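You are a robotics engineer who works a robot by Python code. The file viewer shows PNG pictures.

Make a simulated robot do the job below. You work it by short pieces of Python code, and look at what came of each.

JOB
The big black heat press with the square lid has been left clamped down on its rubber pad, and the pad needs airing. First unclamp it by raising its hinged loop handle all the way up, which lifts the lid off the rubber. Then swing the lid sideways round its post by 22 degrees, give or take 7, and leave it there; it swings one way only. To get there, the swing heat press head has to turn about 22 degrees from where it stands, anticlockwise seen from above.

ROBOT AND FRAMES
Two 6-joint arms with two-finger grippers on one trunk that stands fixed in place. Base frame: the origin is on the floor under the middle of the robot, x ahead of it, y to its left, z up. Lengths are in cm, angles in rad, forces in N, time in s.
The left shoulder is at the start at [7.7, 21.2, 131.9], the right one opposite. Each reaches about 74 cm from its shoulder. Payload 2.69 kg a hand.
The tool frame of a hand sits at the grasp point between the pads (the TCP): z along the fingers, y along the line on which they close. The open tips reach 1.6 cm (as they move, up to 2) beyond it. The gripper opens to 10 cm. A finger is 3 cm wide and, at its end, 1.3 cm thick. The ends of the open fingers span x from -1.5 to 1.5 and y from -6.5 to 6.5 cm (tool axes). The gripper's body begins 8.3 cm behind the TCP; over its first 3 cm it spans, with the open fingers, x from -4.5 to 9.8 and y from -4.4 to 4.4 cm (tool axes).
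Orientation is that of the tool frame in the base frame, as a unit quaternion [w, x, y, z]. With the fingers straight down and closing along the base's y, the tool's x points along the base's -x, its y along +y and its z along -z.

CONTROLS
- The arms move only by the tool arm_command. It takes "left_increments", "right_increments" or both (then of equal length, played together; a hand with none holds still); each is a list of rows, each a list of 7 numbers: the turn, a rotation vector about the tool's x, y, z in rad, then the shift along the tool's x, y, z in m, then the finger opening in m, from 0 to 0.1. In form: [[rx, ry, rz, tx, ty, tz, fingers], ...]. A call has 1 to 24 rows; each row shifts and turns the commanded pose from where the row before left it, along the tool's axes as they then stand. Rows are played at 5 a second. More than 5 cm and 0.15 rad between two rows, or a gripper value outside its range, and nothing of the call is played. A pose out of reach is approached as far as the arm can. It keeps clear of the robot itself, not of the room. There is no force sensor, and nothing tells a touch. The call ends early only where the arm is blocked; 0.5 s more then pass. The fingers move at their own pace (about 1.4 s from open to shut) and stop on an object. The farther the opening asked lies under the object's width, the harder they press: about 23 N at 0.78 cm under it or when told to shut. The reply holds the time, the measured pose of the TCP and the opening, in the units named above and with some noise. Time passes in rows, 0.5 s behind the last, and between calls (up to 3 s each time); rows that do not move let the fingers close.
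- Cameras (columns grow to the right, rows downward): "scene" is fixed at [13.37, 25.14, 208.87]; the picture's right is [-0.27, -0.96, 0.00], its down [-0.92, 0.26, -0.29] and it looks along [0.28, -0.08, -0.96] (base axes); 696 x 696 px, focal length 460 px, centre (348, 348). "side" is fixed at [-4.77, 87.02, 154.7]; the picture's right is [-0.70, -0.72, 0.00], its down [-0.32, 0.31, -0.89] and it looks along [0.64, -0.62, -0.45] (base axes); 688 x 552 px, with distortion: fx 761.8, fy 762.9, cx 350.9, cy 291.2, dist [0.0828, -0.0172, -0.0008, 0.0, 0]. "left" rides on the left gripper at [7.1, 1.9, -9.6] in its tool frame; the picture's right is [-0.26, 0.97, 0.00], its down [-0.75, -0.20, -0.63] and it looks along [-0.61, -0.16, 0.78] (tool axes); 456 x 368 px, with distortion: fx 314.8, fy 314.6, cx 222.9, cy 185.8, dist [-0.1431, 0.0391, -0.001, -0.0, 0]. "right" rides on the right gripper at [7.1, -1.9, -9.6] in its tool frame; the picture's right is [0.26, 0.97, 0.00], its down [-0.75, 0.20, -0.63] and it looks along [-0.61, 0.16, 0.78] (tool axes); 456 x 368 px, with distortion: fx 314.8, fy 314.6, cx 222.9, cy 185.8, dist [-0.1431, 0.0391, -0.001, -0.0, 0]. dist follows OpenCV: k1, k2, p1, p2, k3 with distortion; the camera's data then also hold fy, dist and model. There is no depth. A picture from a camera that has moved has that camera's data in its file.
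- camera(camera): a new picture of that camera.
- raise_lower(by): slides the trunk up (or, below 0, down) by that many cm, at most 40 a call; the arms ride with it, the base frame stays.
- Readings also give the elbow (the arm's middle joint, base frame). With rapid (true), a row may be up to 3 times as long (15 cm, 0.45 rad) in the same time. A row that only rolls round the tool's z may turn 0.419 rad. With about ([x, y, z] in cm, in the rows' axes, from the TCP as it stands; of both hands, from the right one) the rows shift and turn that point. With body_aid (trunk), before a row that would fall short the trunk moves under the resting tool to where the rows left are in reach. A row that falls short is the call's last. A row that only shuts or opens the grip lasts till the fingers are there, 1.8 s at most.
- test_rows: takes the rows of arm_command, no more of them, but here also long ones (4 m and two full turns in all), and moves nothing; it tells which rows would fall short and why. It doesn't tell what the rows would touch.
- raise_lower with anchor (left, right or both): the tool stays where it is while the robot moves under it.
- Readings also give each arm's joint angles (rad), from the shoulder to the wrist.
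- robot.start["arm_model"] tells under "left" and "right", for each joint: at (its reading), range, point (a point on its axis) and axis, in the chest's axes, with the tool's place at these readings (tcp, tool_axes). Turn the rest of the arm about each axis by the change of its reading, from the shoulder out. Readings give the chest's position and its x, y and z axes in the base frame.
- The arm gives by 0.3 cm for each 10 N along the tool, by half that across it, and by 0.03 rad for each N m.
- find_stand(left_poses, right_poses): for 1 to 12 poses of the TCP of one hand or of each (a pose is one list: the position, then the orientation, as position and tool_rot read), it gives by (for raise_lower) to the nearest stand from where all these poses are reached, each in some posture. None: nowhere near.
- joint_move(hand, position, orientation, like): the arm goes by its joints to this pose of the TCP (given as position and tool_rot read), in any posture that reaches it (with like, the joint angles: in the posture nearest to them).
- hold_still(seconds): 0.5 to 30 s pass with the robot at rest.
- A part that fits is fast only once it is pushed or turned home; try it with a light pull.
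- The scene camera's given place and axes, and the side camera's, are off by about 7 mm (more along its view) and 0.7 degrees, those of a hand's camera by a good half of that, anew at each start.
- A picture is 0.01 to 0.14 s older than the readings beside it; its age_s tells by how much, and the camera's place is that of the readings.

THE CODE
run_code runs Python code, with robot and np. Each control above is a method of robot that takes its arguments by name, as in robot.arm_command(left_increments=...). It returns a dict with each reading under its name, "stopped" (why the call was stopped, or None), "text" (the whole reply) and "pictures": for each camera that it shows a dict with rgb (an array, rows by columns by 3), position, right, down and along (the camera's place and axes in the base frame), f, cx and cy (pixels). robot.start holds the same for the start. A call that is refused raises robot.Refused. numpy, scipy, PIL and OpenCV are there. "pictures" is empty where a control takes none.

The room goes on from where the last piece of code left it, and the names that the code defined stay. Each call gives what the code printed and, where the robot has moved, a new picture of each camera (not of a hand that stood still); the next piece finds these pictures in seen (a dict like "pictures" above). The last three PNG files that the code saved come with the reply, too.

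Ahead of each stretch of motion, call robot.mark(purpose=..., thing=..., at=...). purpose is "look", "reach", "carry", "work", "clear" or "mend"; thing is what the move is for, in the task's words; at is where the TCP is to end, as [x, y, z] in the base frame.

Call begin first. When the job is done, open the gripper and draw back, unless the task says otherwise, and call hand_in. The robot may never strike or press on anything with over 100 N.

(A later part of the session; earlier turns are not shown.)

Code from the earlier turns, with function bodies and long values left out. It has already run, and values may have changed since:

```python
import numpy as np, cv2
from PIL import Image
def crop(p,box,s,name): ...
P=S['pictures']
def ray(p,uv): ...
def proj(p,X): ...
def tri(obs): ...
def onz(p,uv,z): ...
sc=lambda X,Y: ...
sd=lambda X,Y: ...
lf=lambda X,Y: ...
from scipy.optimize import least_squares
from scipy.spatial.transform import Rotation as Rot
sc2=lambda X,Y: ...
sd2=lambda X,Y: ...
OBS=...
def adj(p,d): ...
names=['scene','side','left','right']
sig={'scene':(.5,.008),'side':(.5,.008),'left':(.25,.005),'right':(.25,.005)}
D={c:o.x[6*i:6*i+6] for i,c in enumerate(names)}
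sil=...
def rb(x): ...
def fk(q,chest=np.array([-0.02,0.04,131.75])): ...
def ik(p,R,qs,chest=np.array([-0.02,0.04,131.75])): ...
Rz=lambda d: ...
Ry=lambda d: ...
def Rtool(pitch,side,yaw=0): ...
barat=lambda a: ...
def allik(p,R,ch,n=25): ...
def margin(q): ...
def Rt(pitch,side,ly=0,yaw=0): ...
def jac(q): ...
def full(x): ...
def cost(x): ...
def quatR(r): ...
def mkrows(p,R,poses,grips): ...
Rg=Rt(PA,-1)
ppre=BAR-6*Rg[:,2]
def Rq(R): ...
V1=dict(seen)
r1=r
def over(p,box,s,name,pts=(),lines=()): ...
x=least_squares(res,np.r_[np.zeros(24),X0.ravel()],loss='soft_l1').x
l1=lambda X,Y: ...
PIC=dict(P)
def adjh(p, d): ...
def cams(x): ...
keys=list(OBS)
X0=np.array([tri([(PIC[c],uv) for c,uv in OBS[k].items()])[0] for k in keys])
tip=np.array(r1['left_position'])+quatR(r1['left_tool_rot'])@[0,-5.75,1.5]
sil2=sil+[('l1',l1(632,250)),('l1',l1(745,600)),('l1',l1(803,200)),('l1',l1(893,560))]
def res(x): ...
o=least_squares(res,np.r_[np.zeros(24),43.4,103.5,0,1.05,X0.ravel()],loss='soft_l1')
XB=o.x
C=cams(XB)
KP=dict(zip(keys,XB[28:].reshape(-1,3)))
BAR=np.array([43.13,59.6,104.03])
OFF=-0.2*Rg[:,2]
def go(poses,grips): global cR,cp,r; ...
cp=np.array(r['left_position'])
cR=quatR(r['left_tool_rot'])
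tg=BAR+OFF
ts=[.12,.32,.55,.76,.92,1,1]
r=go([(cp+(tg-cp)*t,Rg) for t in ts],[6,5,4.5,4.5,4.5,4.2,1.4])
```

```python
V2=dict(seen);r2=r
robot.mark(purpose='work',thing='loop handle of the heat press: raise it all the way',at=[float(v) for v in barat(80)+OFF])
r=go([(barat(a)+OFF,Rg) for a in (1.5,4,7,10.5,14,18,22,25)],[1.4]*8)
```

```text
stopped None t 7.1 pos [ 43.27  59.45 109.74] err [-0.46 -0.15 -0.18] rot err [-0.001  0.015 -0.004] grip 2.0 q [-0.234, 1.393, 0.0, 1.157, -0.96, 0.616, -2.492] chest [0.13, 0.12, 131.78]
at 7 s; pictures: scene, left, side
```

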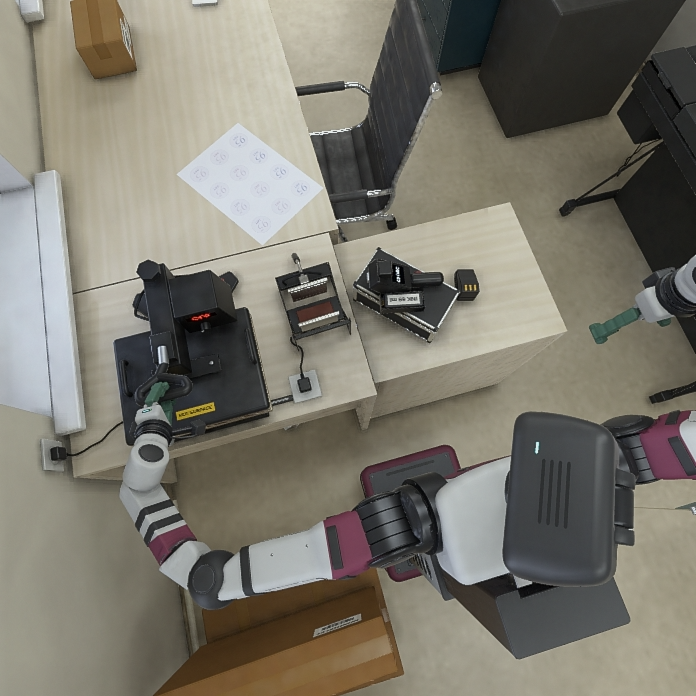

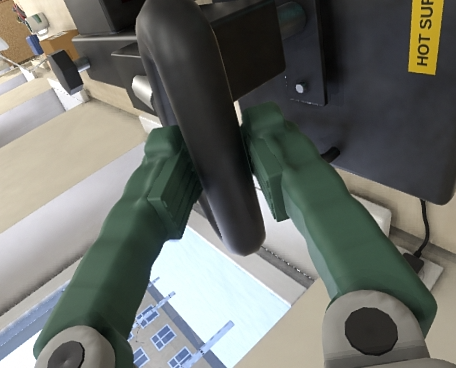

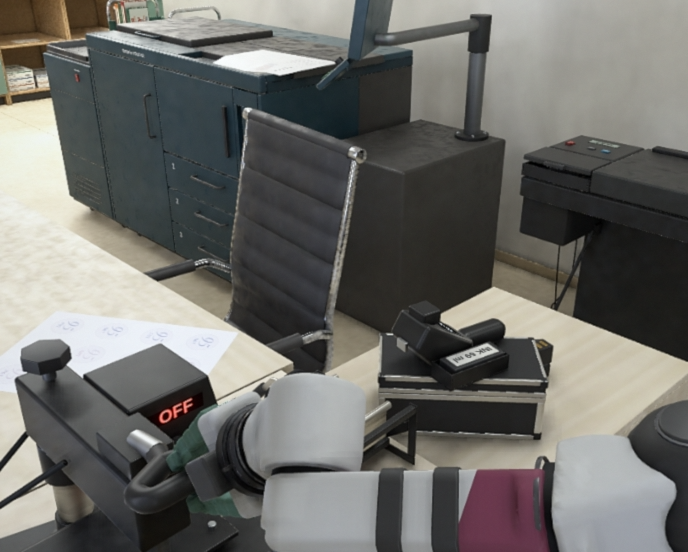

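```python
V3=dict(seen);r3=r
crop(V3['side'],(80,400,280,552),6,'a.png')
crop(V3['scene'],(125,320,205,420),12,'b.png')
crop(V2['left'],(20,0,320,280),3,'c1.png');crop(V3['left'],(20,0,320,280),3,'c2.png')
Image.fromarray(np.hstack([np.array(Image.open('c1.png')),np.array(Image.open('c2.png'))])).save('c.png')
import os;os.remove('c1.png');os.remove('c2.png')
print(r['text'])
```

```text
t: 7.1
left_position: [43.27, 59.45, 109.74]
left_tool_rot: [0.293, -0.642, 0.644, -0.295]
left_grip_width: 2.0
left_joint angles: [-0.234, 1.393, 0.0, 1.157, -0.96, 0.616, -2.492]
left_elbow: [5.9, 49.4, 126.48]
right_position: [27.2, -28.57, 135.06]
right_tool_rot: [-0.001, -0.001, 1.0, -0.001]
right_grip_width: 10.01
right_joint angles: [0.284, 2.429, 0.0, 1.937, -0.67, 1.557, -2.822]
right_elbow: [5.87, -39.99, 153.91]
left joints allow a turn about the tool's z of: [0.524, -5.411]
trunk travel left (down, up): [-87.5, 6.5]
chest position: [0.13, 0.12, 131.78]
chest axes: [[1.0, 0.0009, -0.0011], [-0.0009, 1.0, -0.0017], [0.0011, 0.0017, 1.0]]
at 7 s; pictures: a.png, b.png, c.png
```

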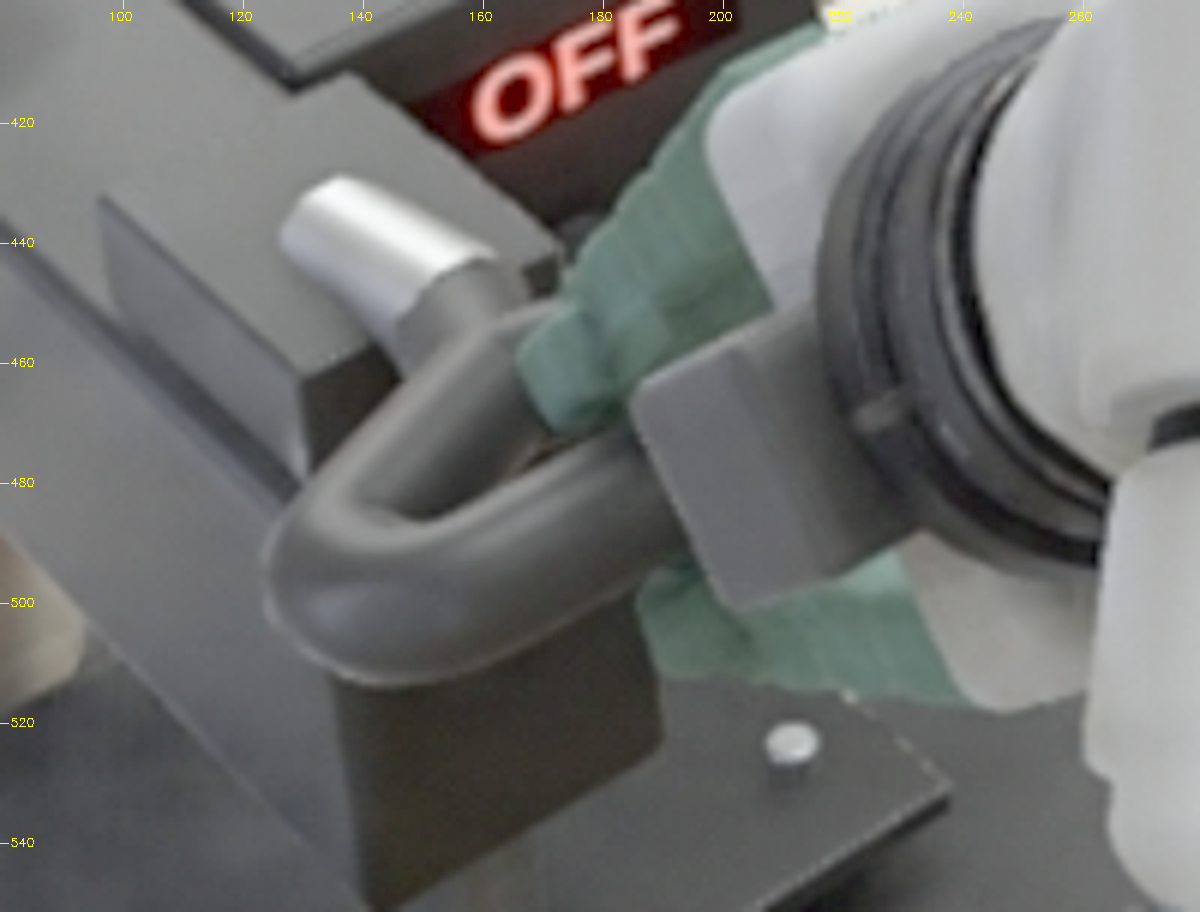

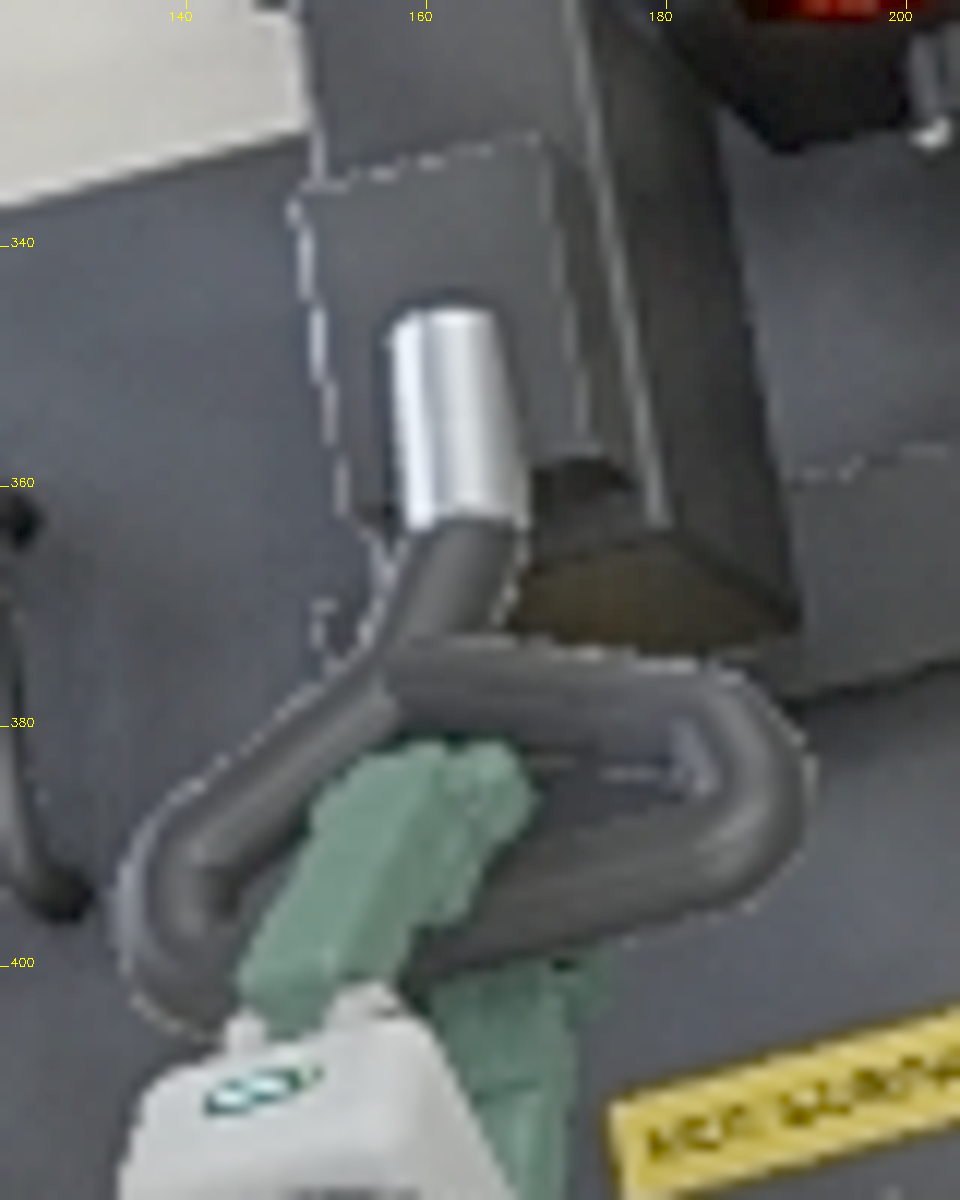

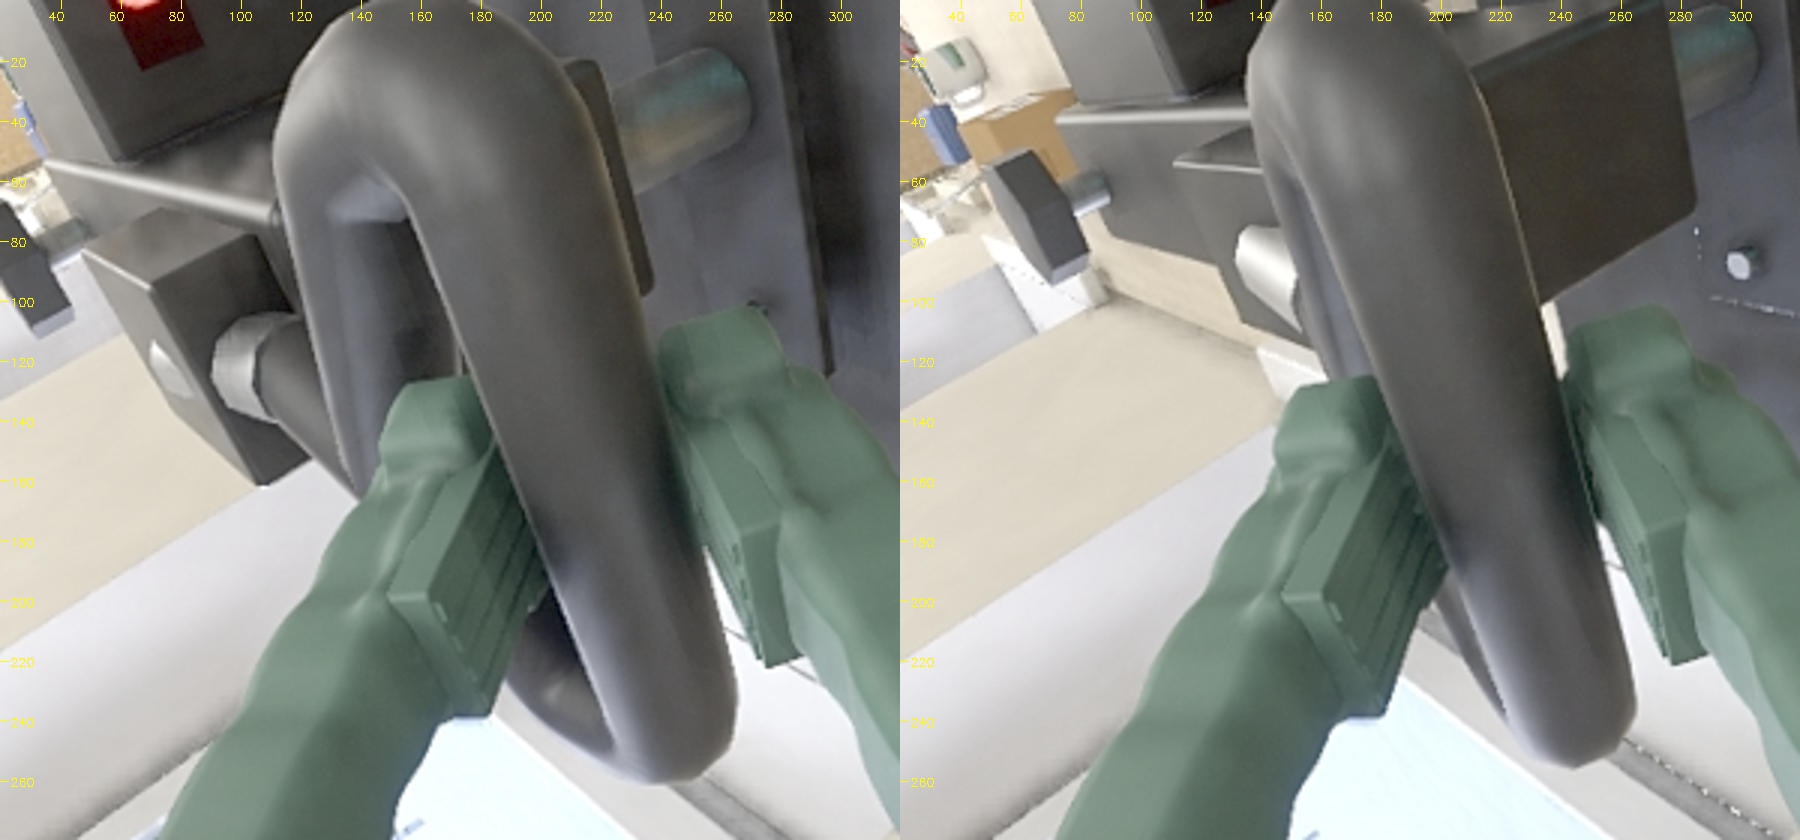

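```python
hc=lambda V:adjh(V['left'],XB[12:18])
sc3=lambda X,Y:(125+X/12-.5,320+Y/12-.5)
lc=lambda X,Y:(20+(X%900)/3-.5,Y/3-.5)
def fitbar(obs):
    def f(x):
        c=np.array([x[0],59,x[1]]);a=np.array([0.006,1,0.]);r=[]
        for p,uv in obs:
            o_,v=ray(p,uv);n=np.cross(v,a);n/=np.linalg.norm(n);r.append(abs((c-o_)@n)-1.05)
        return r
    return f
b2=[(hc(V2),lc(*u)) for u in((440,285),(580,630),(632,270),(722,630))]
b3=[(hc(V3),lc(*u)) for u in((1345,285),(1478,630),(1535,270),(1622,630))]
b3s=[(C['side'],sd2(450,515)),(C['side'],sd2(520,480)),(C['side'],sd2(500,655)),(C['side'],sd2(620,595)),(C['scene'],sc3(450,980)),(C['scene'],sc3(680,920)),(C['scene'],sc3(560,845))]
for n,b,g in(('b2',b2,[43.1,104]),('b3 hand',b3,[43.4,109.5]),('b3 fixed',b3s,[43.4,109.5])):
    o=least_squares(fitbar(b),g);print(n,o.x.round(2),o.fun.round(2))
print('collar top 0',tri([(C['scene'],sc2(372,572)),(C['side'],sd2(478,385))]))
print('collar top 1',tri([(C['scene'],sc3(455,518)),(C['side'],sd2(450,272))]))
print('rear top 0',tri([(C['scene'],sc2(330,338)),(C['side'],sd2(335,222)),(C['l1'],l1(297,360))]))
print('rear top 1',tri([(C['scene'],sc3(435,312)),(C['side'],sd2(312,192)),(hc(V3),lc(1238,245))]))
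print('crease 0',tri([(C['scene'],sc2(352,735)),(C['side'],sd2(548,520))]))
print('crease 1',tri([(C['scene'],sc3(380,665)),(C['side'],sd2(505,335))]))
```

```text
b2 [ 43.39 103.82] [ 0.03 -0.03  0.02 -0.02]
b3 hand [ 43.56 109.46] [-0.01  0.01  0.04 -0.04]
b3 fixed [ 43.77 109.24] [ 0.02 -0.02 -0.05  0.05 -0.07 -0.07 -0.14]
collar top 0 (array([ 51.59,  59.03, 105.68]), [0.08, 0.08])
collar top 1 (array([ 52.15,  58.93, 107.59]), [0.1, 0.1])
rear top 0 (array([ 56.29,  58.77, 106.32]), [0.11, 0.11, 0.17])
rear top 1 (array([ 56.79,  58.8 , 106.71]), [0.18, 0.15, 0.27])
crease 0 (array([ 48.45,  59.88, 105.4 ]), [0.07, 0.07])
crease 1 (array([ 48.93,  60.05, 108.93]), [0.19, 0.19])
at 7 s; pictures: none, as the robot has not moved
```

```python
print('bolt now',tri([(hc(V3),lc(1738,264)),(C['scene'],(159,376.5))]), 'was',KP['bolt'])
PIV=np.array([57.2,59.6,105.7]);BAR=np.array([43.3,59.6,103.95]);OFF=np.array([-0.32,0,0.21])
print(barat(23)+OFF,cp)
r=go([(barat(a)+OFF,Rg) for a in (25.5,29,33,37,41,44,46)],[1.4]*7)
V4=dict(seen)
```

```text
bolt now (array([54.6 , 65.66, 91.73]), [0.09, 0.09]) was [55.04120352 66.00042131 90.44375303]
[ 43.40120306  59.6        109.73027919] [ 43.73499263  59.6        109.91858357]
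stopped None t 8.8 pos [ 45.48  59.43 114.7 ] err [-0.49 -0.17  0.01] rot err [0.001 0.018 0.004] grip 2.16 q [-0.113, 1.466, 0.0, 1.115, -1.047, 0.717, -2.354] chest [-0.17, 0.1, 131.75]
at 9 s; pictures: scene, left, side
```

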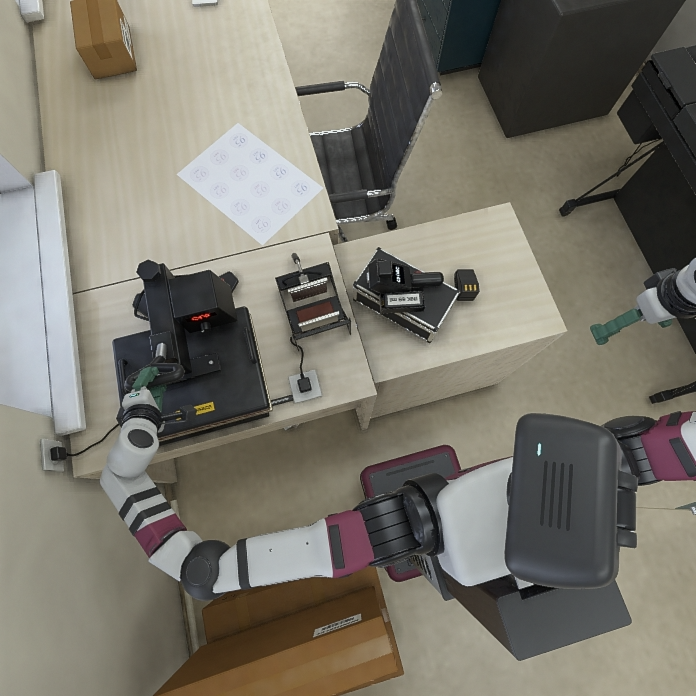

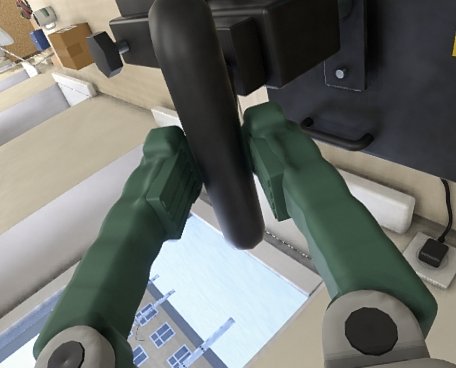

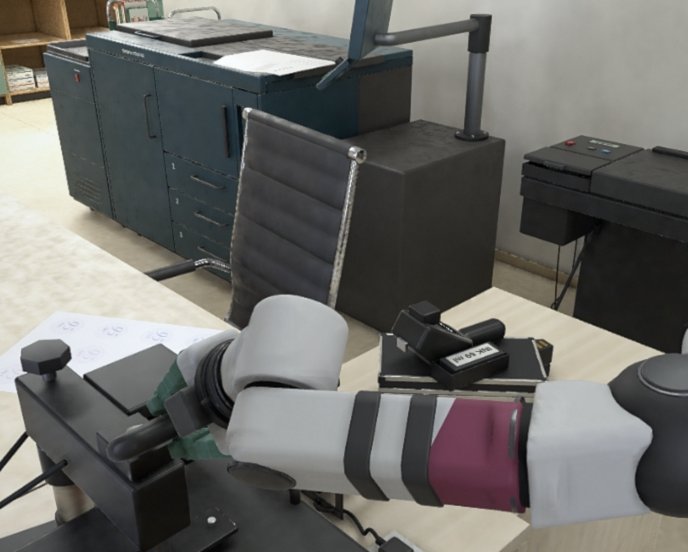

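```python
r4=r
def edges(V,ys=(95,210)):
    g=V['left']['rgb'].astype(float)
    for y in ys: print(y,[(x,int(g[y,x].mean())) for x in range(150,275,2)])
crop(V4['left'],(120,0,320,280),4,'a.png')
crop(V4['side'],(80,370,280,552),5,'b.png')
crop(V4['scene'],(105,310,205,420),10,'c.png')
```

```text
at 9 s; pictures: a.png, b.png, c.png
```

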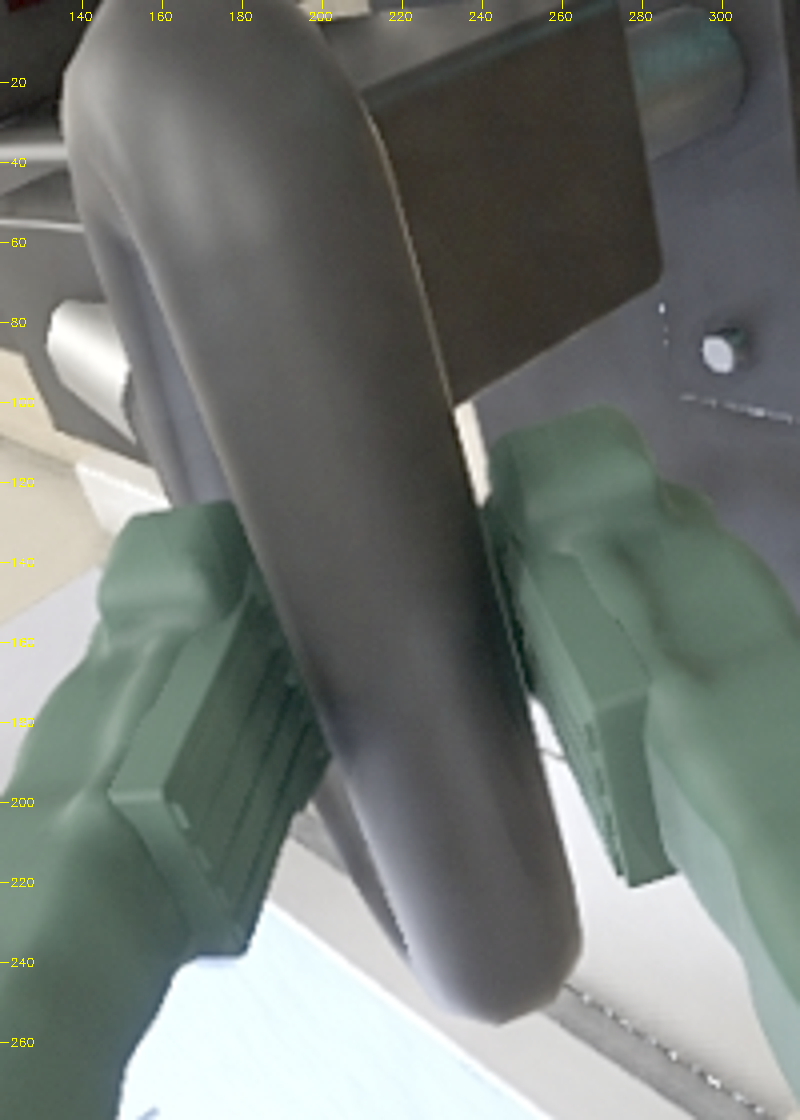

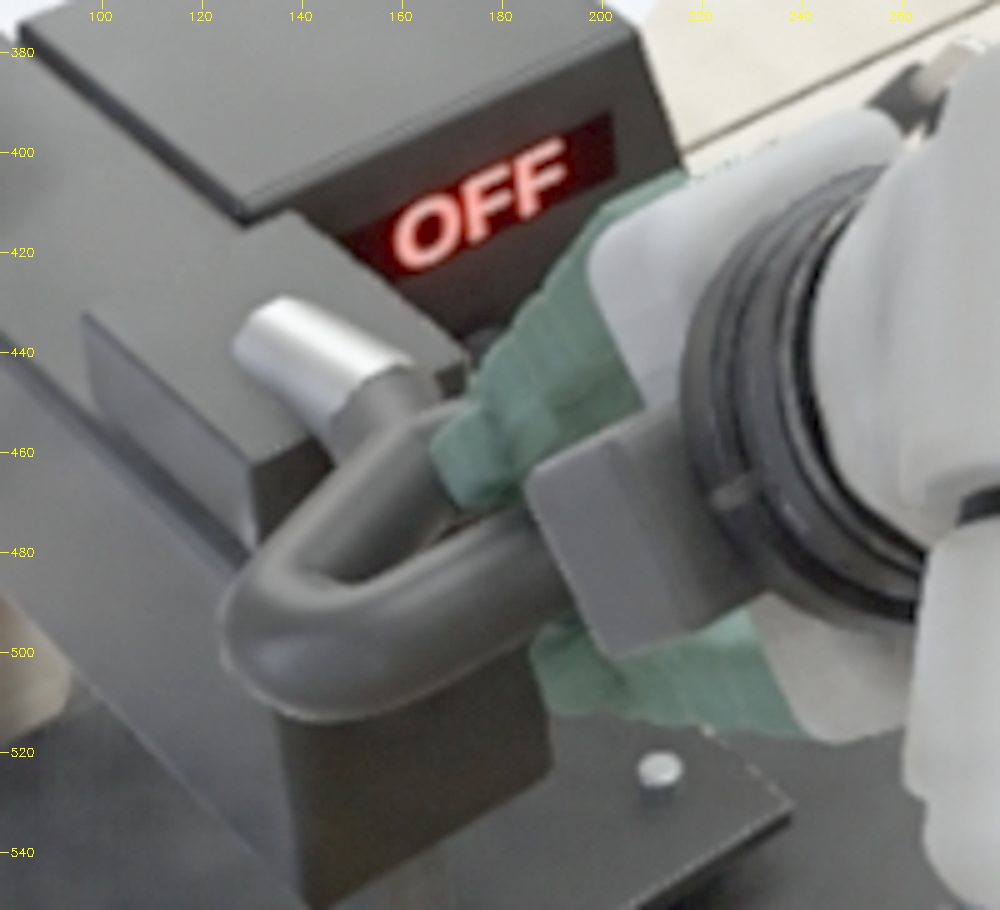

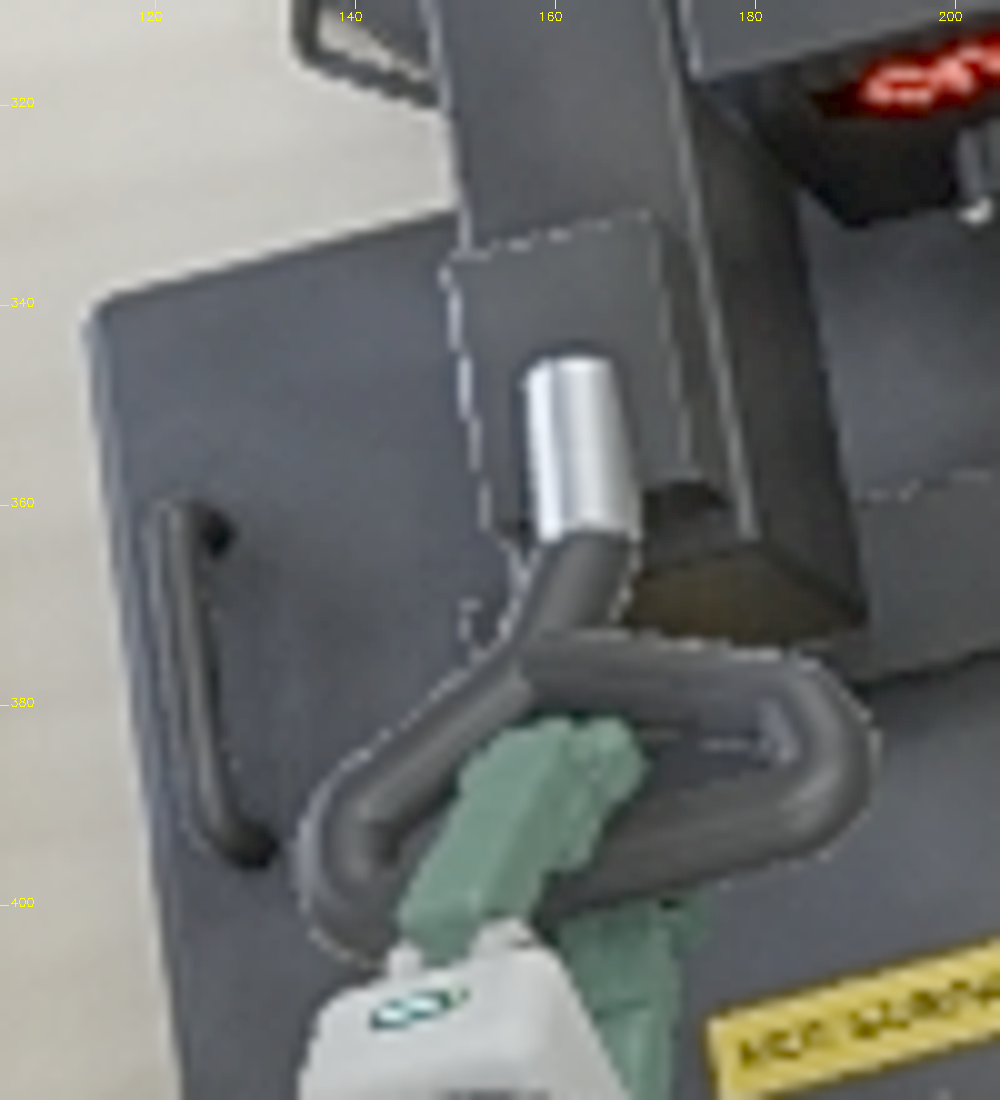

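```python
V4=dict(seen)
crop(V4['left'],(120,0,320,280),4,'a.png')
crop(V4['side'],(80,370,280,552),5,'b.png')
crop(V4['scene'],(105,310,205,420),10,'c.png')
```

```text
at 9 s; pictures: a.png, b.png, c.png
```

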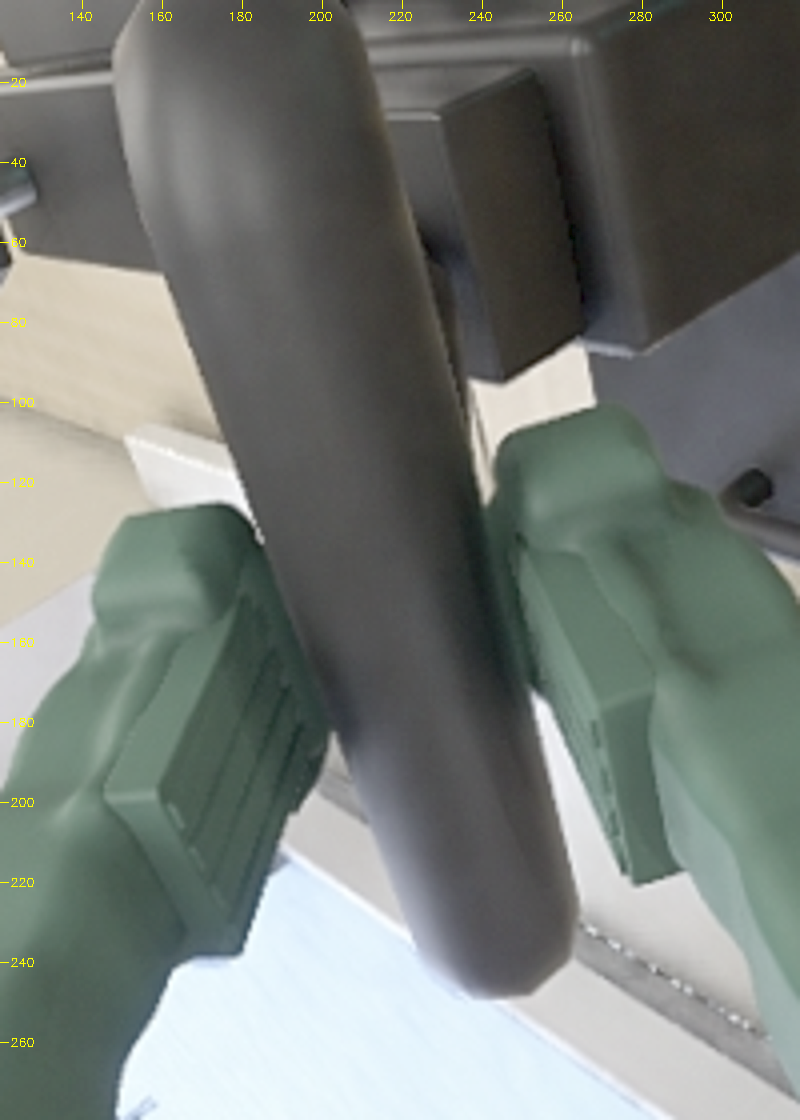

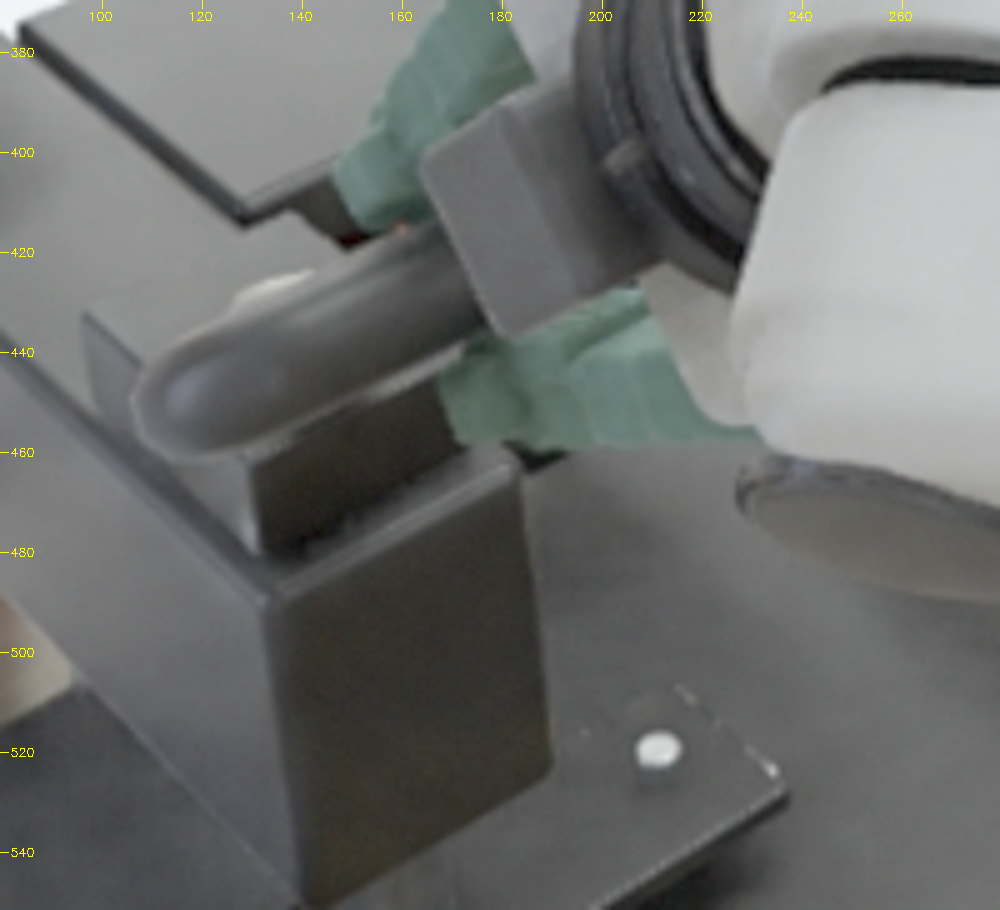

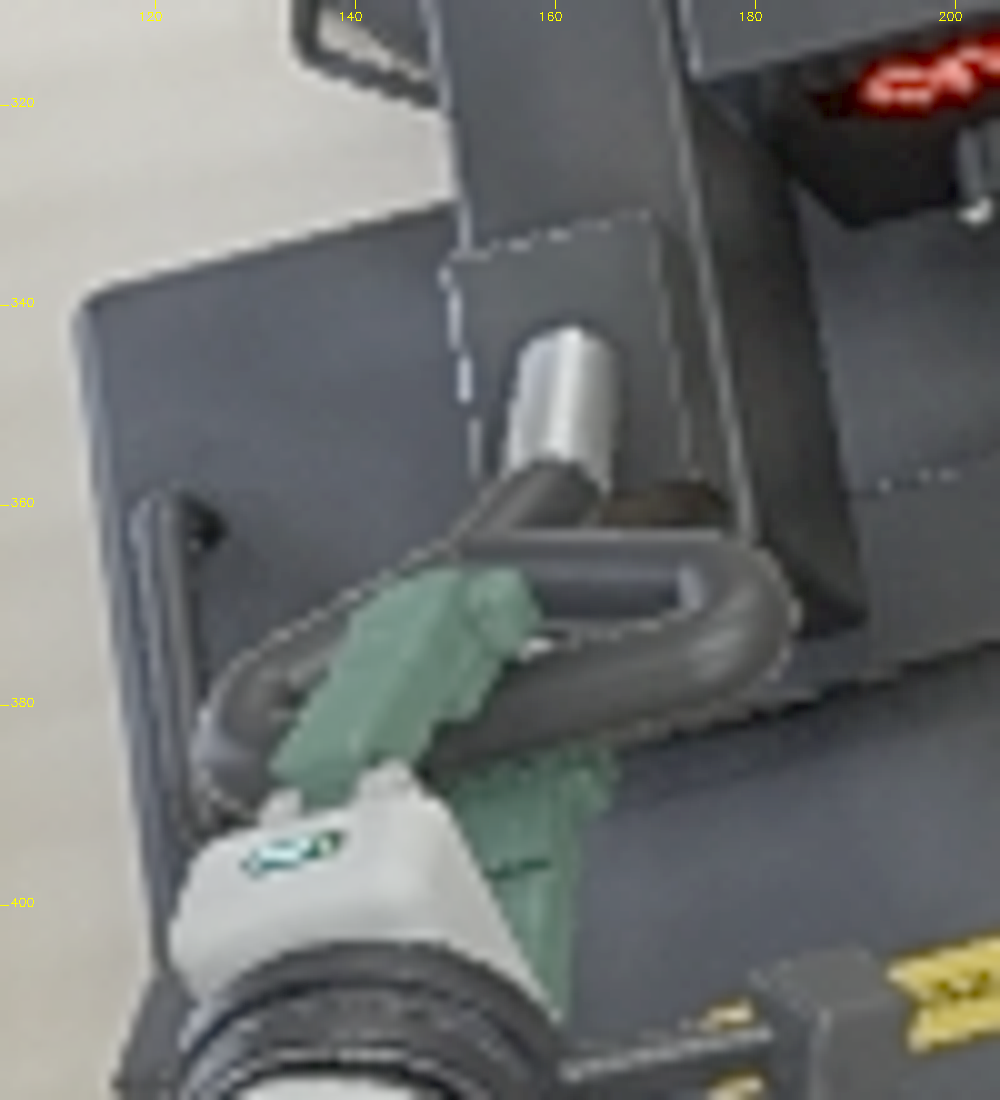

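```python
l4=lambda X,Y:(120+X/4-.5,Y/4-.5)
def ony(p,uv,y):
    o_,v=ray(p,uv);return o_+v*(y-o_[1])/v[1]
b4=[(hc(V4),l4(*u)) for u in((207,380),(372,840),(463,380),(558,800))]
o=least_squares(fitbar(b4),[46,114.4]);print('b4 hand',o.x.round(2),o.fun.round(2))
sd4=lambda X,Y:(80+X/5-.5,370+Y/5-.5);sc4=lambda X,Y:(105+X/10-.5,310+Y/10-.5)
b4s=[(C['side'],sd4(300,287)),(C['side'],sd4(400,238)),(C['side'],sd4(280,437)),(C['side'],sd4(420,365)),(C['scene'],sc4(600,632)),(C['scene'],sc4(520,757)),(C['scene'],sc4(680,715))]
o=least_squares(fitbar(b4s),[46,114.4]);print('b4 fixed',o.x.round(2),o.fun.round(2))
# far end of the bar, as seen by the hand camera, in tool axes
for V,rr,uv in((V2,r2,(241,259.5)),(V3,r3,(243,255)),(V4,r4,(245,249))):
    X=ony(hc(V),uv,64.9);R=quatR(rr['left_tool_rot']);print(X.round(2),(R.T@(X-rr['left_position'])).round(2))
print('collar top 2',onz(C['scene'],sc4(540,458),109.3),ony(C['scene'],sc4(540,458),58.95))
```

```text
b4 hand [ 45.6  114.18] [-0.05  0.04  0.04 -0.05]
b4 fixed [ 46.26 113.73] [0.01 0.02 0.03 0.01 0.03 0.02 0.  ]
[ 43.27  64.9  104.57] [-5.57 -0.46 -0.13]
[ 43.57  64.9  109.96] [-5.45 -0.36  0.06]
[ 45.98  64.9  114.31] [-5.47 -0.04  0.65]
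collar top 2 [ 53.36438703  58.88611705 109.3       ] [ 53.44020375  58.95       109.11151033]
at 9 s; pictures: none, as the robot has not moved
```

```python
PIV=np.array([56.6,59.6,105.1]);BAR=np.array([43.13,59.6,104.03]);OFF=np.zeros(3)
def rep(a):
    e=np.array(r['left_position'])-cp-np.array([0.11,-0.2,-0.05]);rad=barat(a)-PIV;rad/=np.linalg.norm(rad);tan=np.array([rad[2],0,-rad[0]])
    print('a',a,'tangential',round(e@tan,2),'radial',round(e@rad,2),'grip',r['left_grip_width']);return e@tan
r=go([(barat(a)-b*Rg[:,2],Rg) for a,b in ((49,.5),(52,.2),(55.5,0),(58,0))],[1.4]*4);rep(58)
print(r['pictures'].keys())
```

```text
stopped None t 10.3 pos [ 48.21  59.66 116.06] err [-0.34  0.06  0.1 ] rot err [0.005 0.002 0.007] grip 1.51 q [0.103, 1.398, 0.0, 1.004, -1.236, 0.836, -2.304] chest [-0.22, 0.05, 131.75]
a 58 tangential -0.27 radial 0.39 grip 1.51
dict_keys([])
at 10 s; pictures: scene, left, side
```

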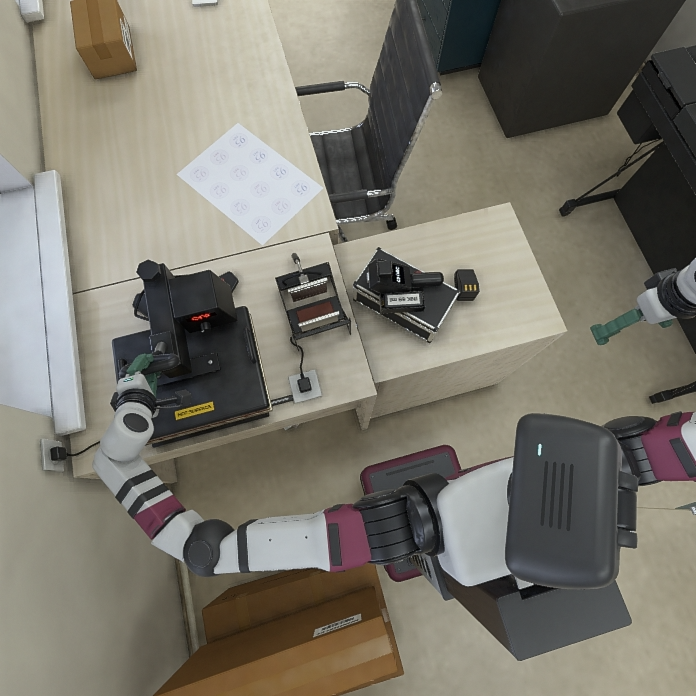

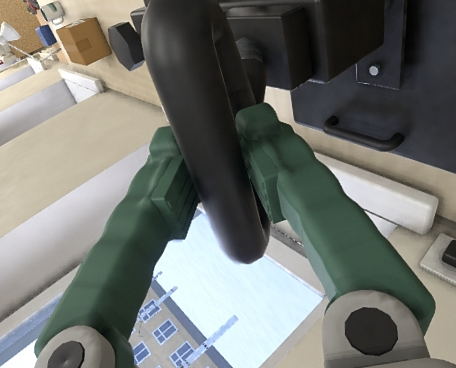

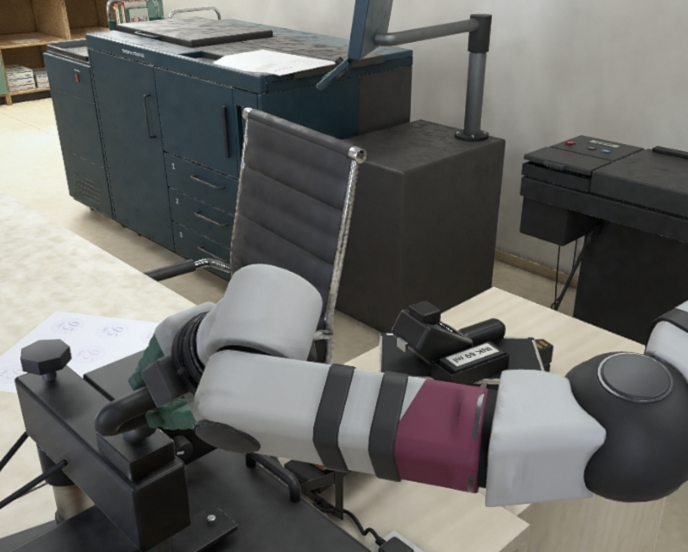

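```python
V5=dict(seen);r5=r
A=58;OFF=-0.2*Rg[:,2]
while A<82:
    r=go([(barat(A+d)+OFF,Rg) for d in (2.5,5.5,8)],[1.4]*3);A+=8
    if rep(A)<-0.5 or r['stopped'] or r['left_grip_width']>2.3:break
```

```text
stopped None t 11.2 pos [ 49.53  59.65 116.99] err [-0.46  0.05 -0.11] rot err [0.003 0.007 0.009] grip 1.51 q [0.208, 1.375, 0.0, 0.953, -1.325, 0.902, -2.278] chest [-0.19, 0.01, 131.71]
a 66 tangential -0.53 radial 0.22 grip 1.51
at 11 s; pictures: scene, left, side
```

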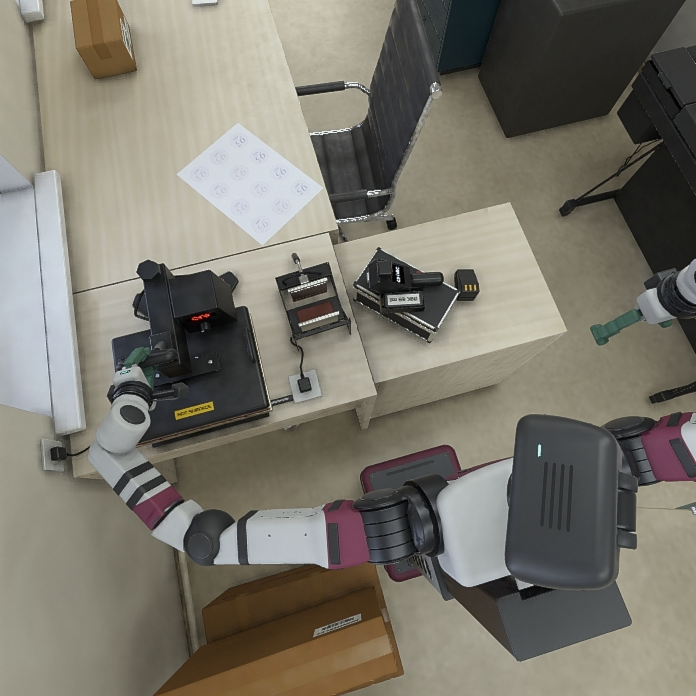

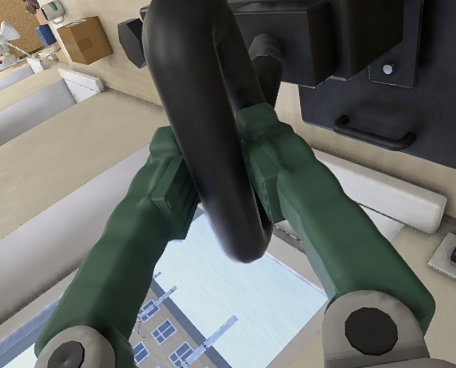

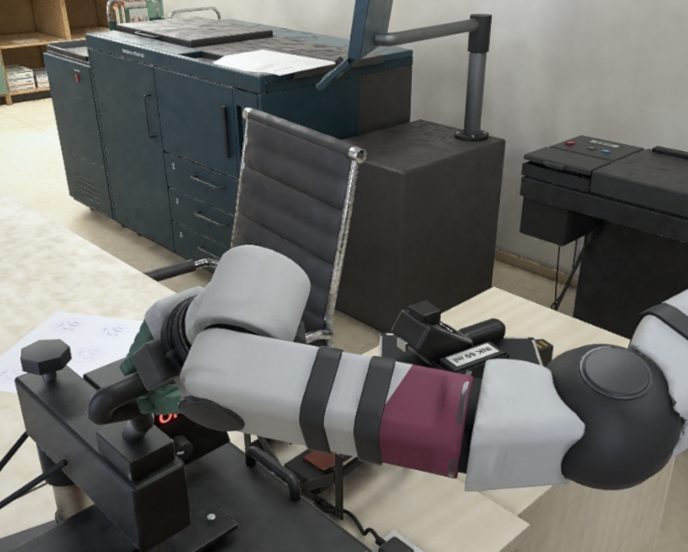

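```python
V6=dict(seen);r6=r
while A<90:
    r=go([(barat(A+d)+OFF,Rg) for d in (3,6)],[1.4]*2);A+=6
    if rep(A)<-0.75 or r['stopped'] or r['left_grip_width']>2.3:break
```

```text
stopped None t 12.7 pos [ 51.25  59.37 117.61] err [-0.02 -0.23 -0.1 ] rot err [ 0.002  0.001 -0.002] grip 2.68 q [0.311, 1.34, 0.0, 0.888, -1.393, 0.955, -2.292] chest [-0.0, -0.01, 131.81]
a 72 tangential -0.14 radial 0.0 grip 2.68
at 13 s; pictures: scene, left, side
```

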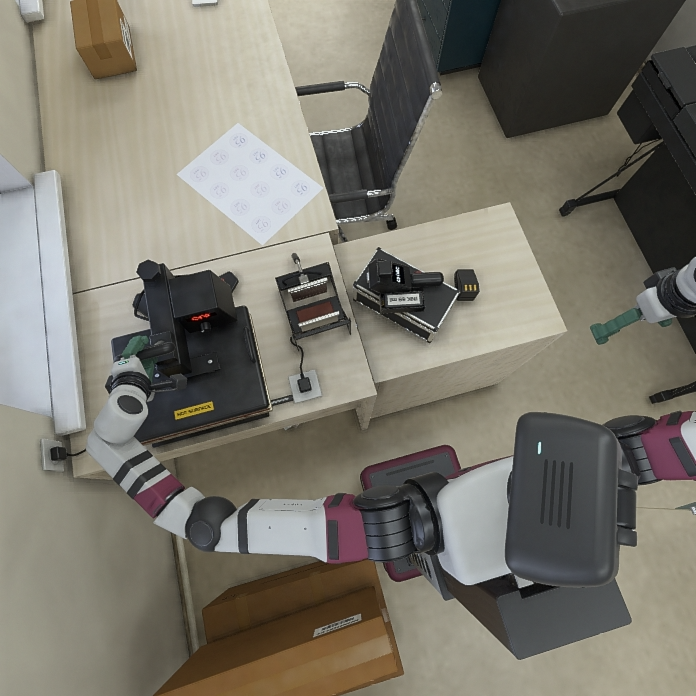

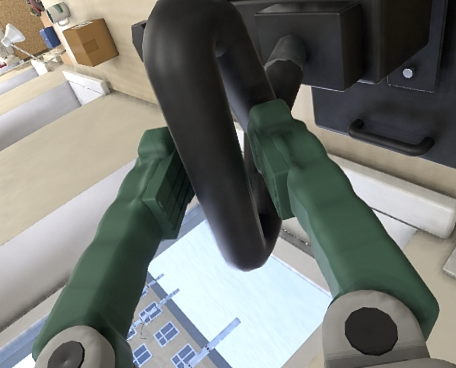

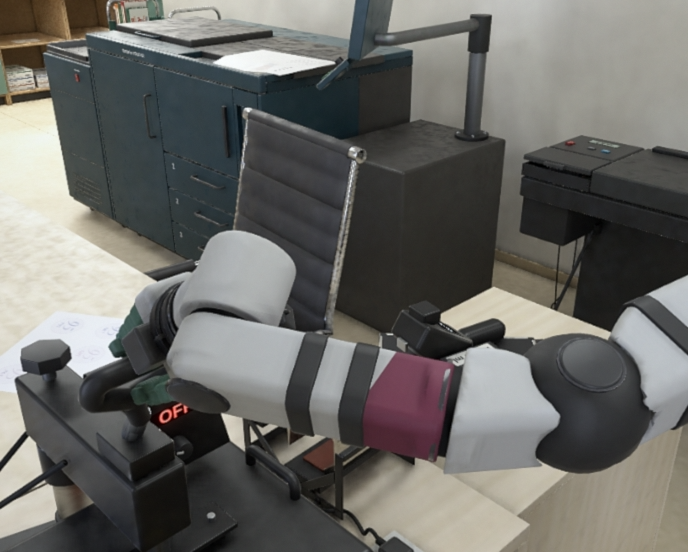

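```python
V7=dict(seen);r7=r
print(r['text'])
c=robot.camera(camera='left');print(c['text'])
crop(c['pictures']['left'],(120,0,340,280),3,'c1.png');crop(V7['left'],(120,0,340,280),3,'c2.png');crop(V6['left'],(120,0,340,280),3,'c3.png')
Image.fromarray(np.hstack([np.array(Image.open(f'c{i}.png')) for i in (3,2,1)])).save('a.png')
for i in(1,2,3):os.remove(f'c{i}.png')
crop(V7['side'],(50,300,250,500),5,'b.png')
```

```text
t: 12.7
left_position: [51.25, 59.37, 117.61]
left_tool_rot: [0.299, -0.64, 0.642, -0.298]
left_grip_width: 2.68
left_joint angles: [0.311, 1.34, 0.0, 0.888, -1.393, 0.955, -2.292]
left_elbow: [14.54, 48.52, 126.79]
right_position: [27.21, -28.65, 135.06]
right_tool_rot: [0.0, -0.001, 1.0, 0.0]
right_grip_width: 10.01
right_joint angles: [0.279, 2.435, 0.0, 1.937, -0.667, 1.552, -2.827]
right_elbow: [5.51, -39.79, 153.68]
left joints allow a turn about the tool's z of: [0.698, -5.236]
trunk travel left (down, up): [-87.5, 6.5]
chest position: [-0.0, -0.01, 131.81]
chest axes: [[1.0, -0.0012, -0.0002], [0.0012, 1.0, -0.0003], [0.0002, 0.0003, 1.0]]
taken
at 13 s; pictures: a.png, b.png
```

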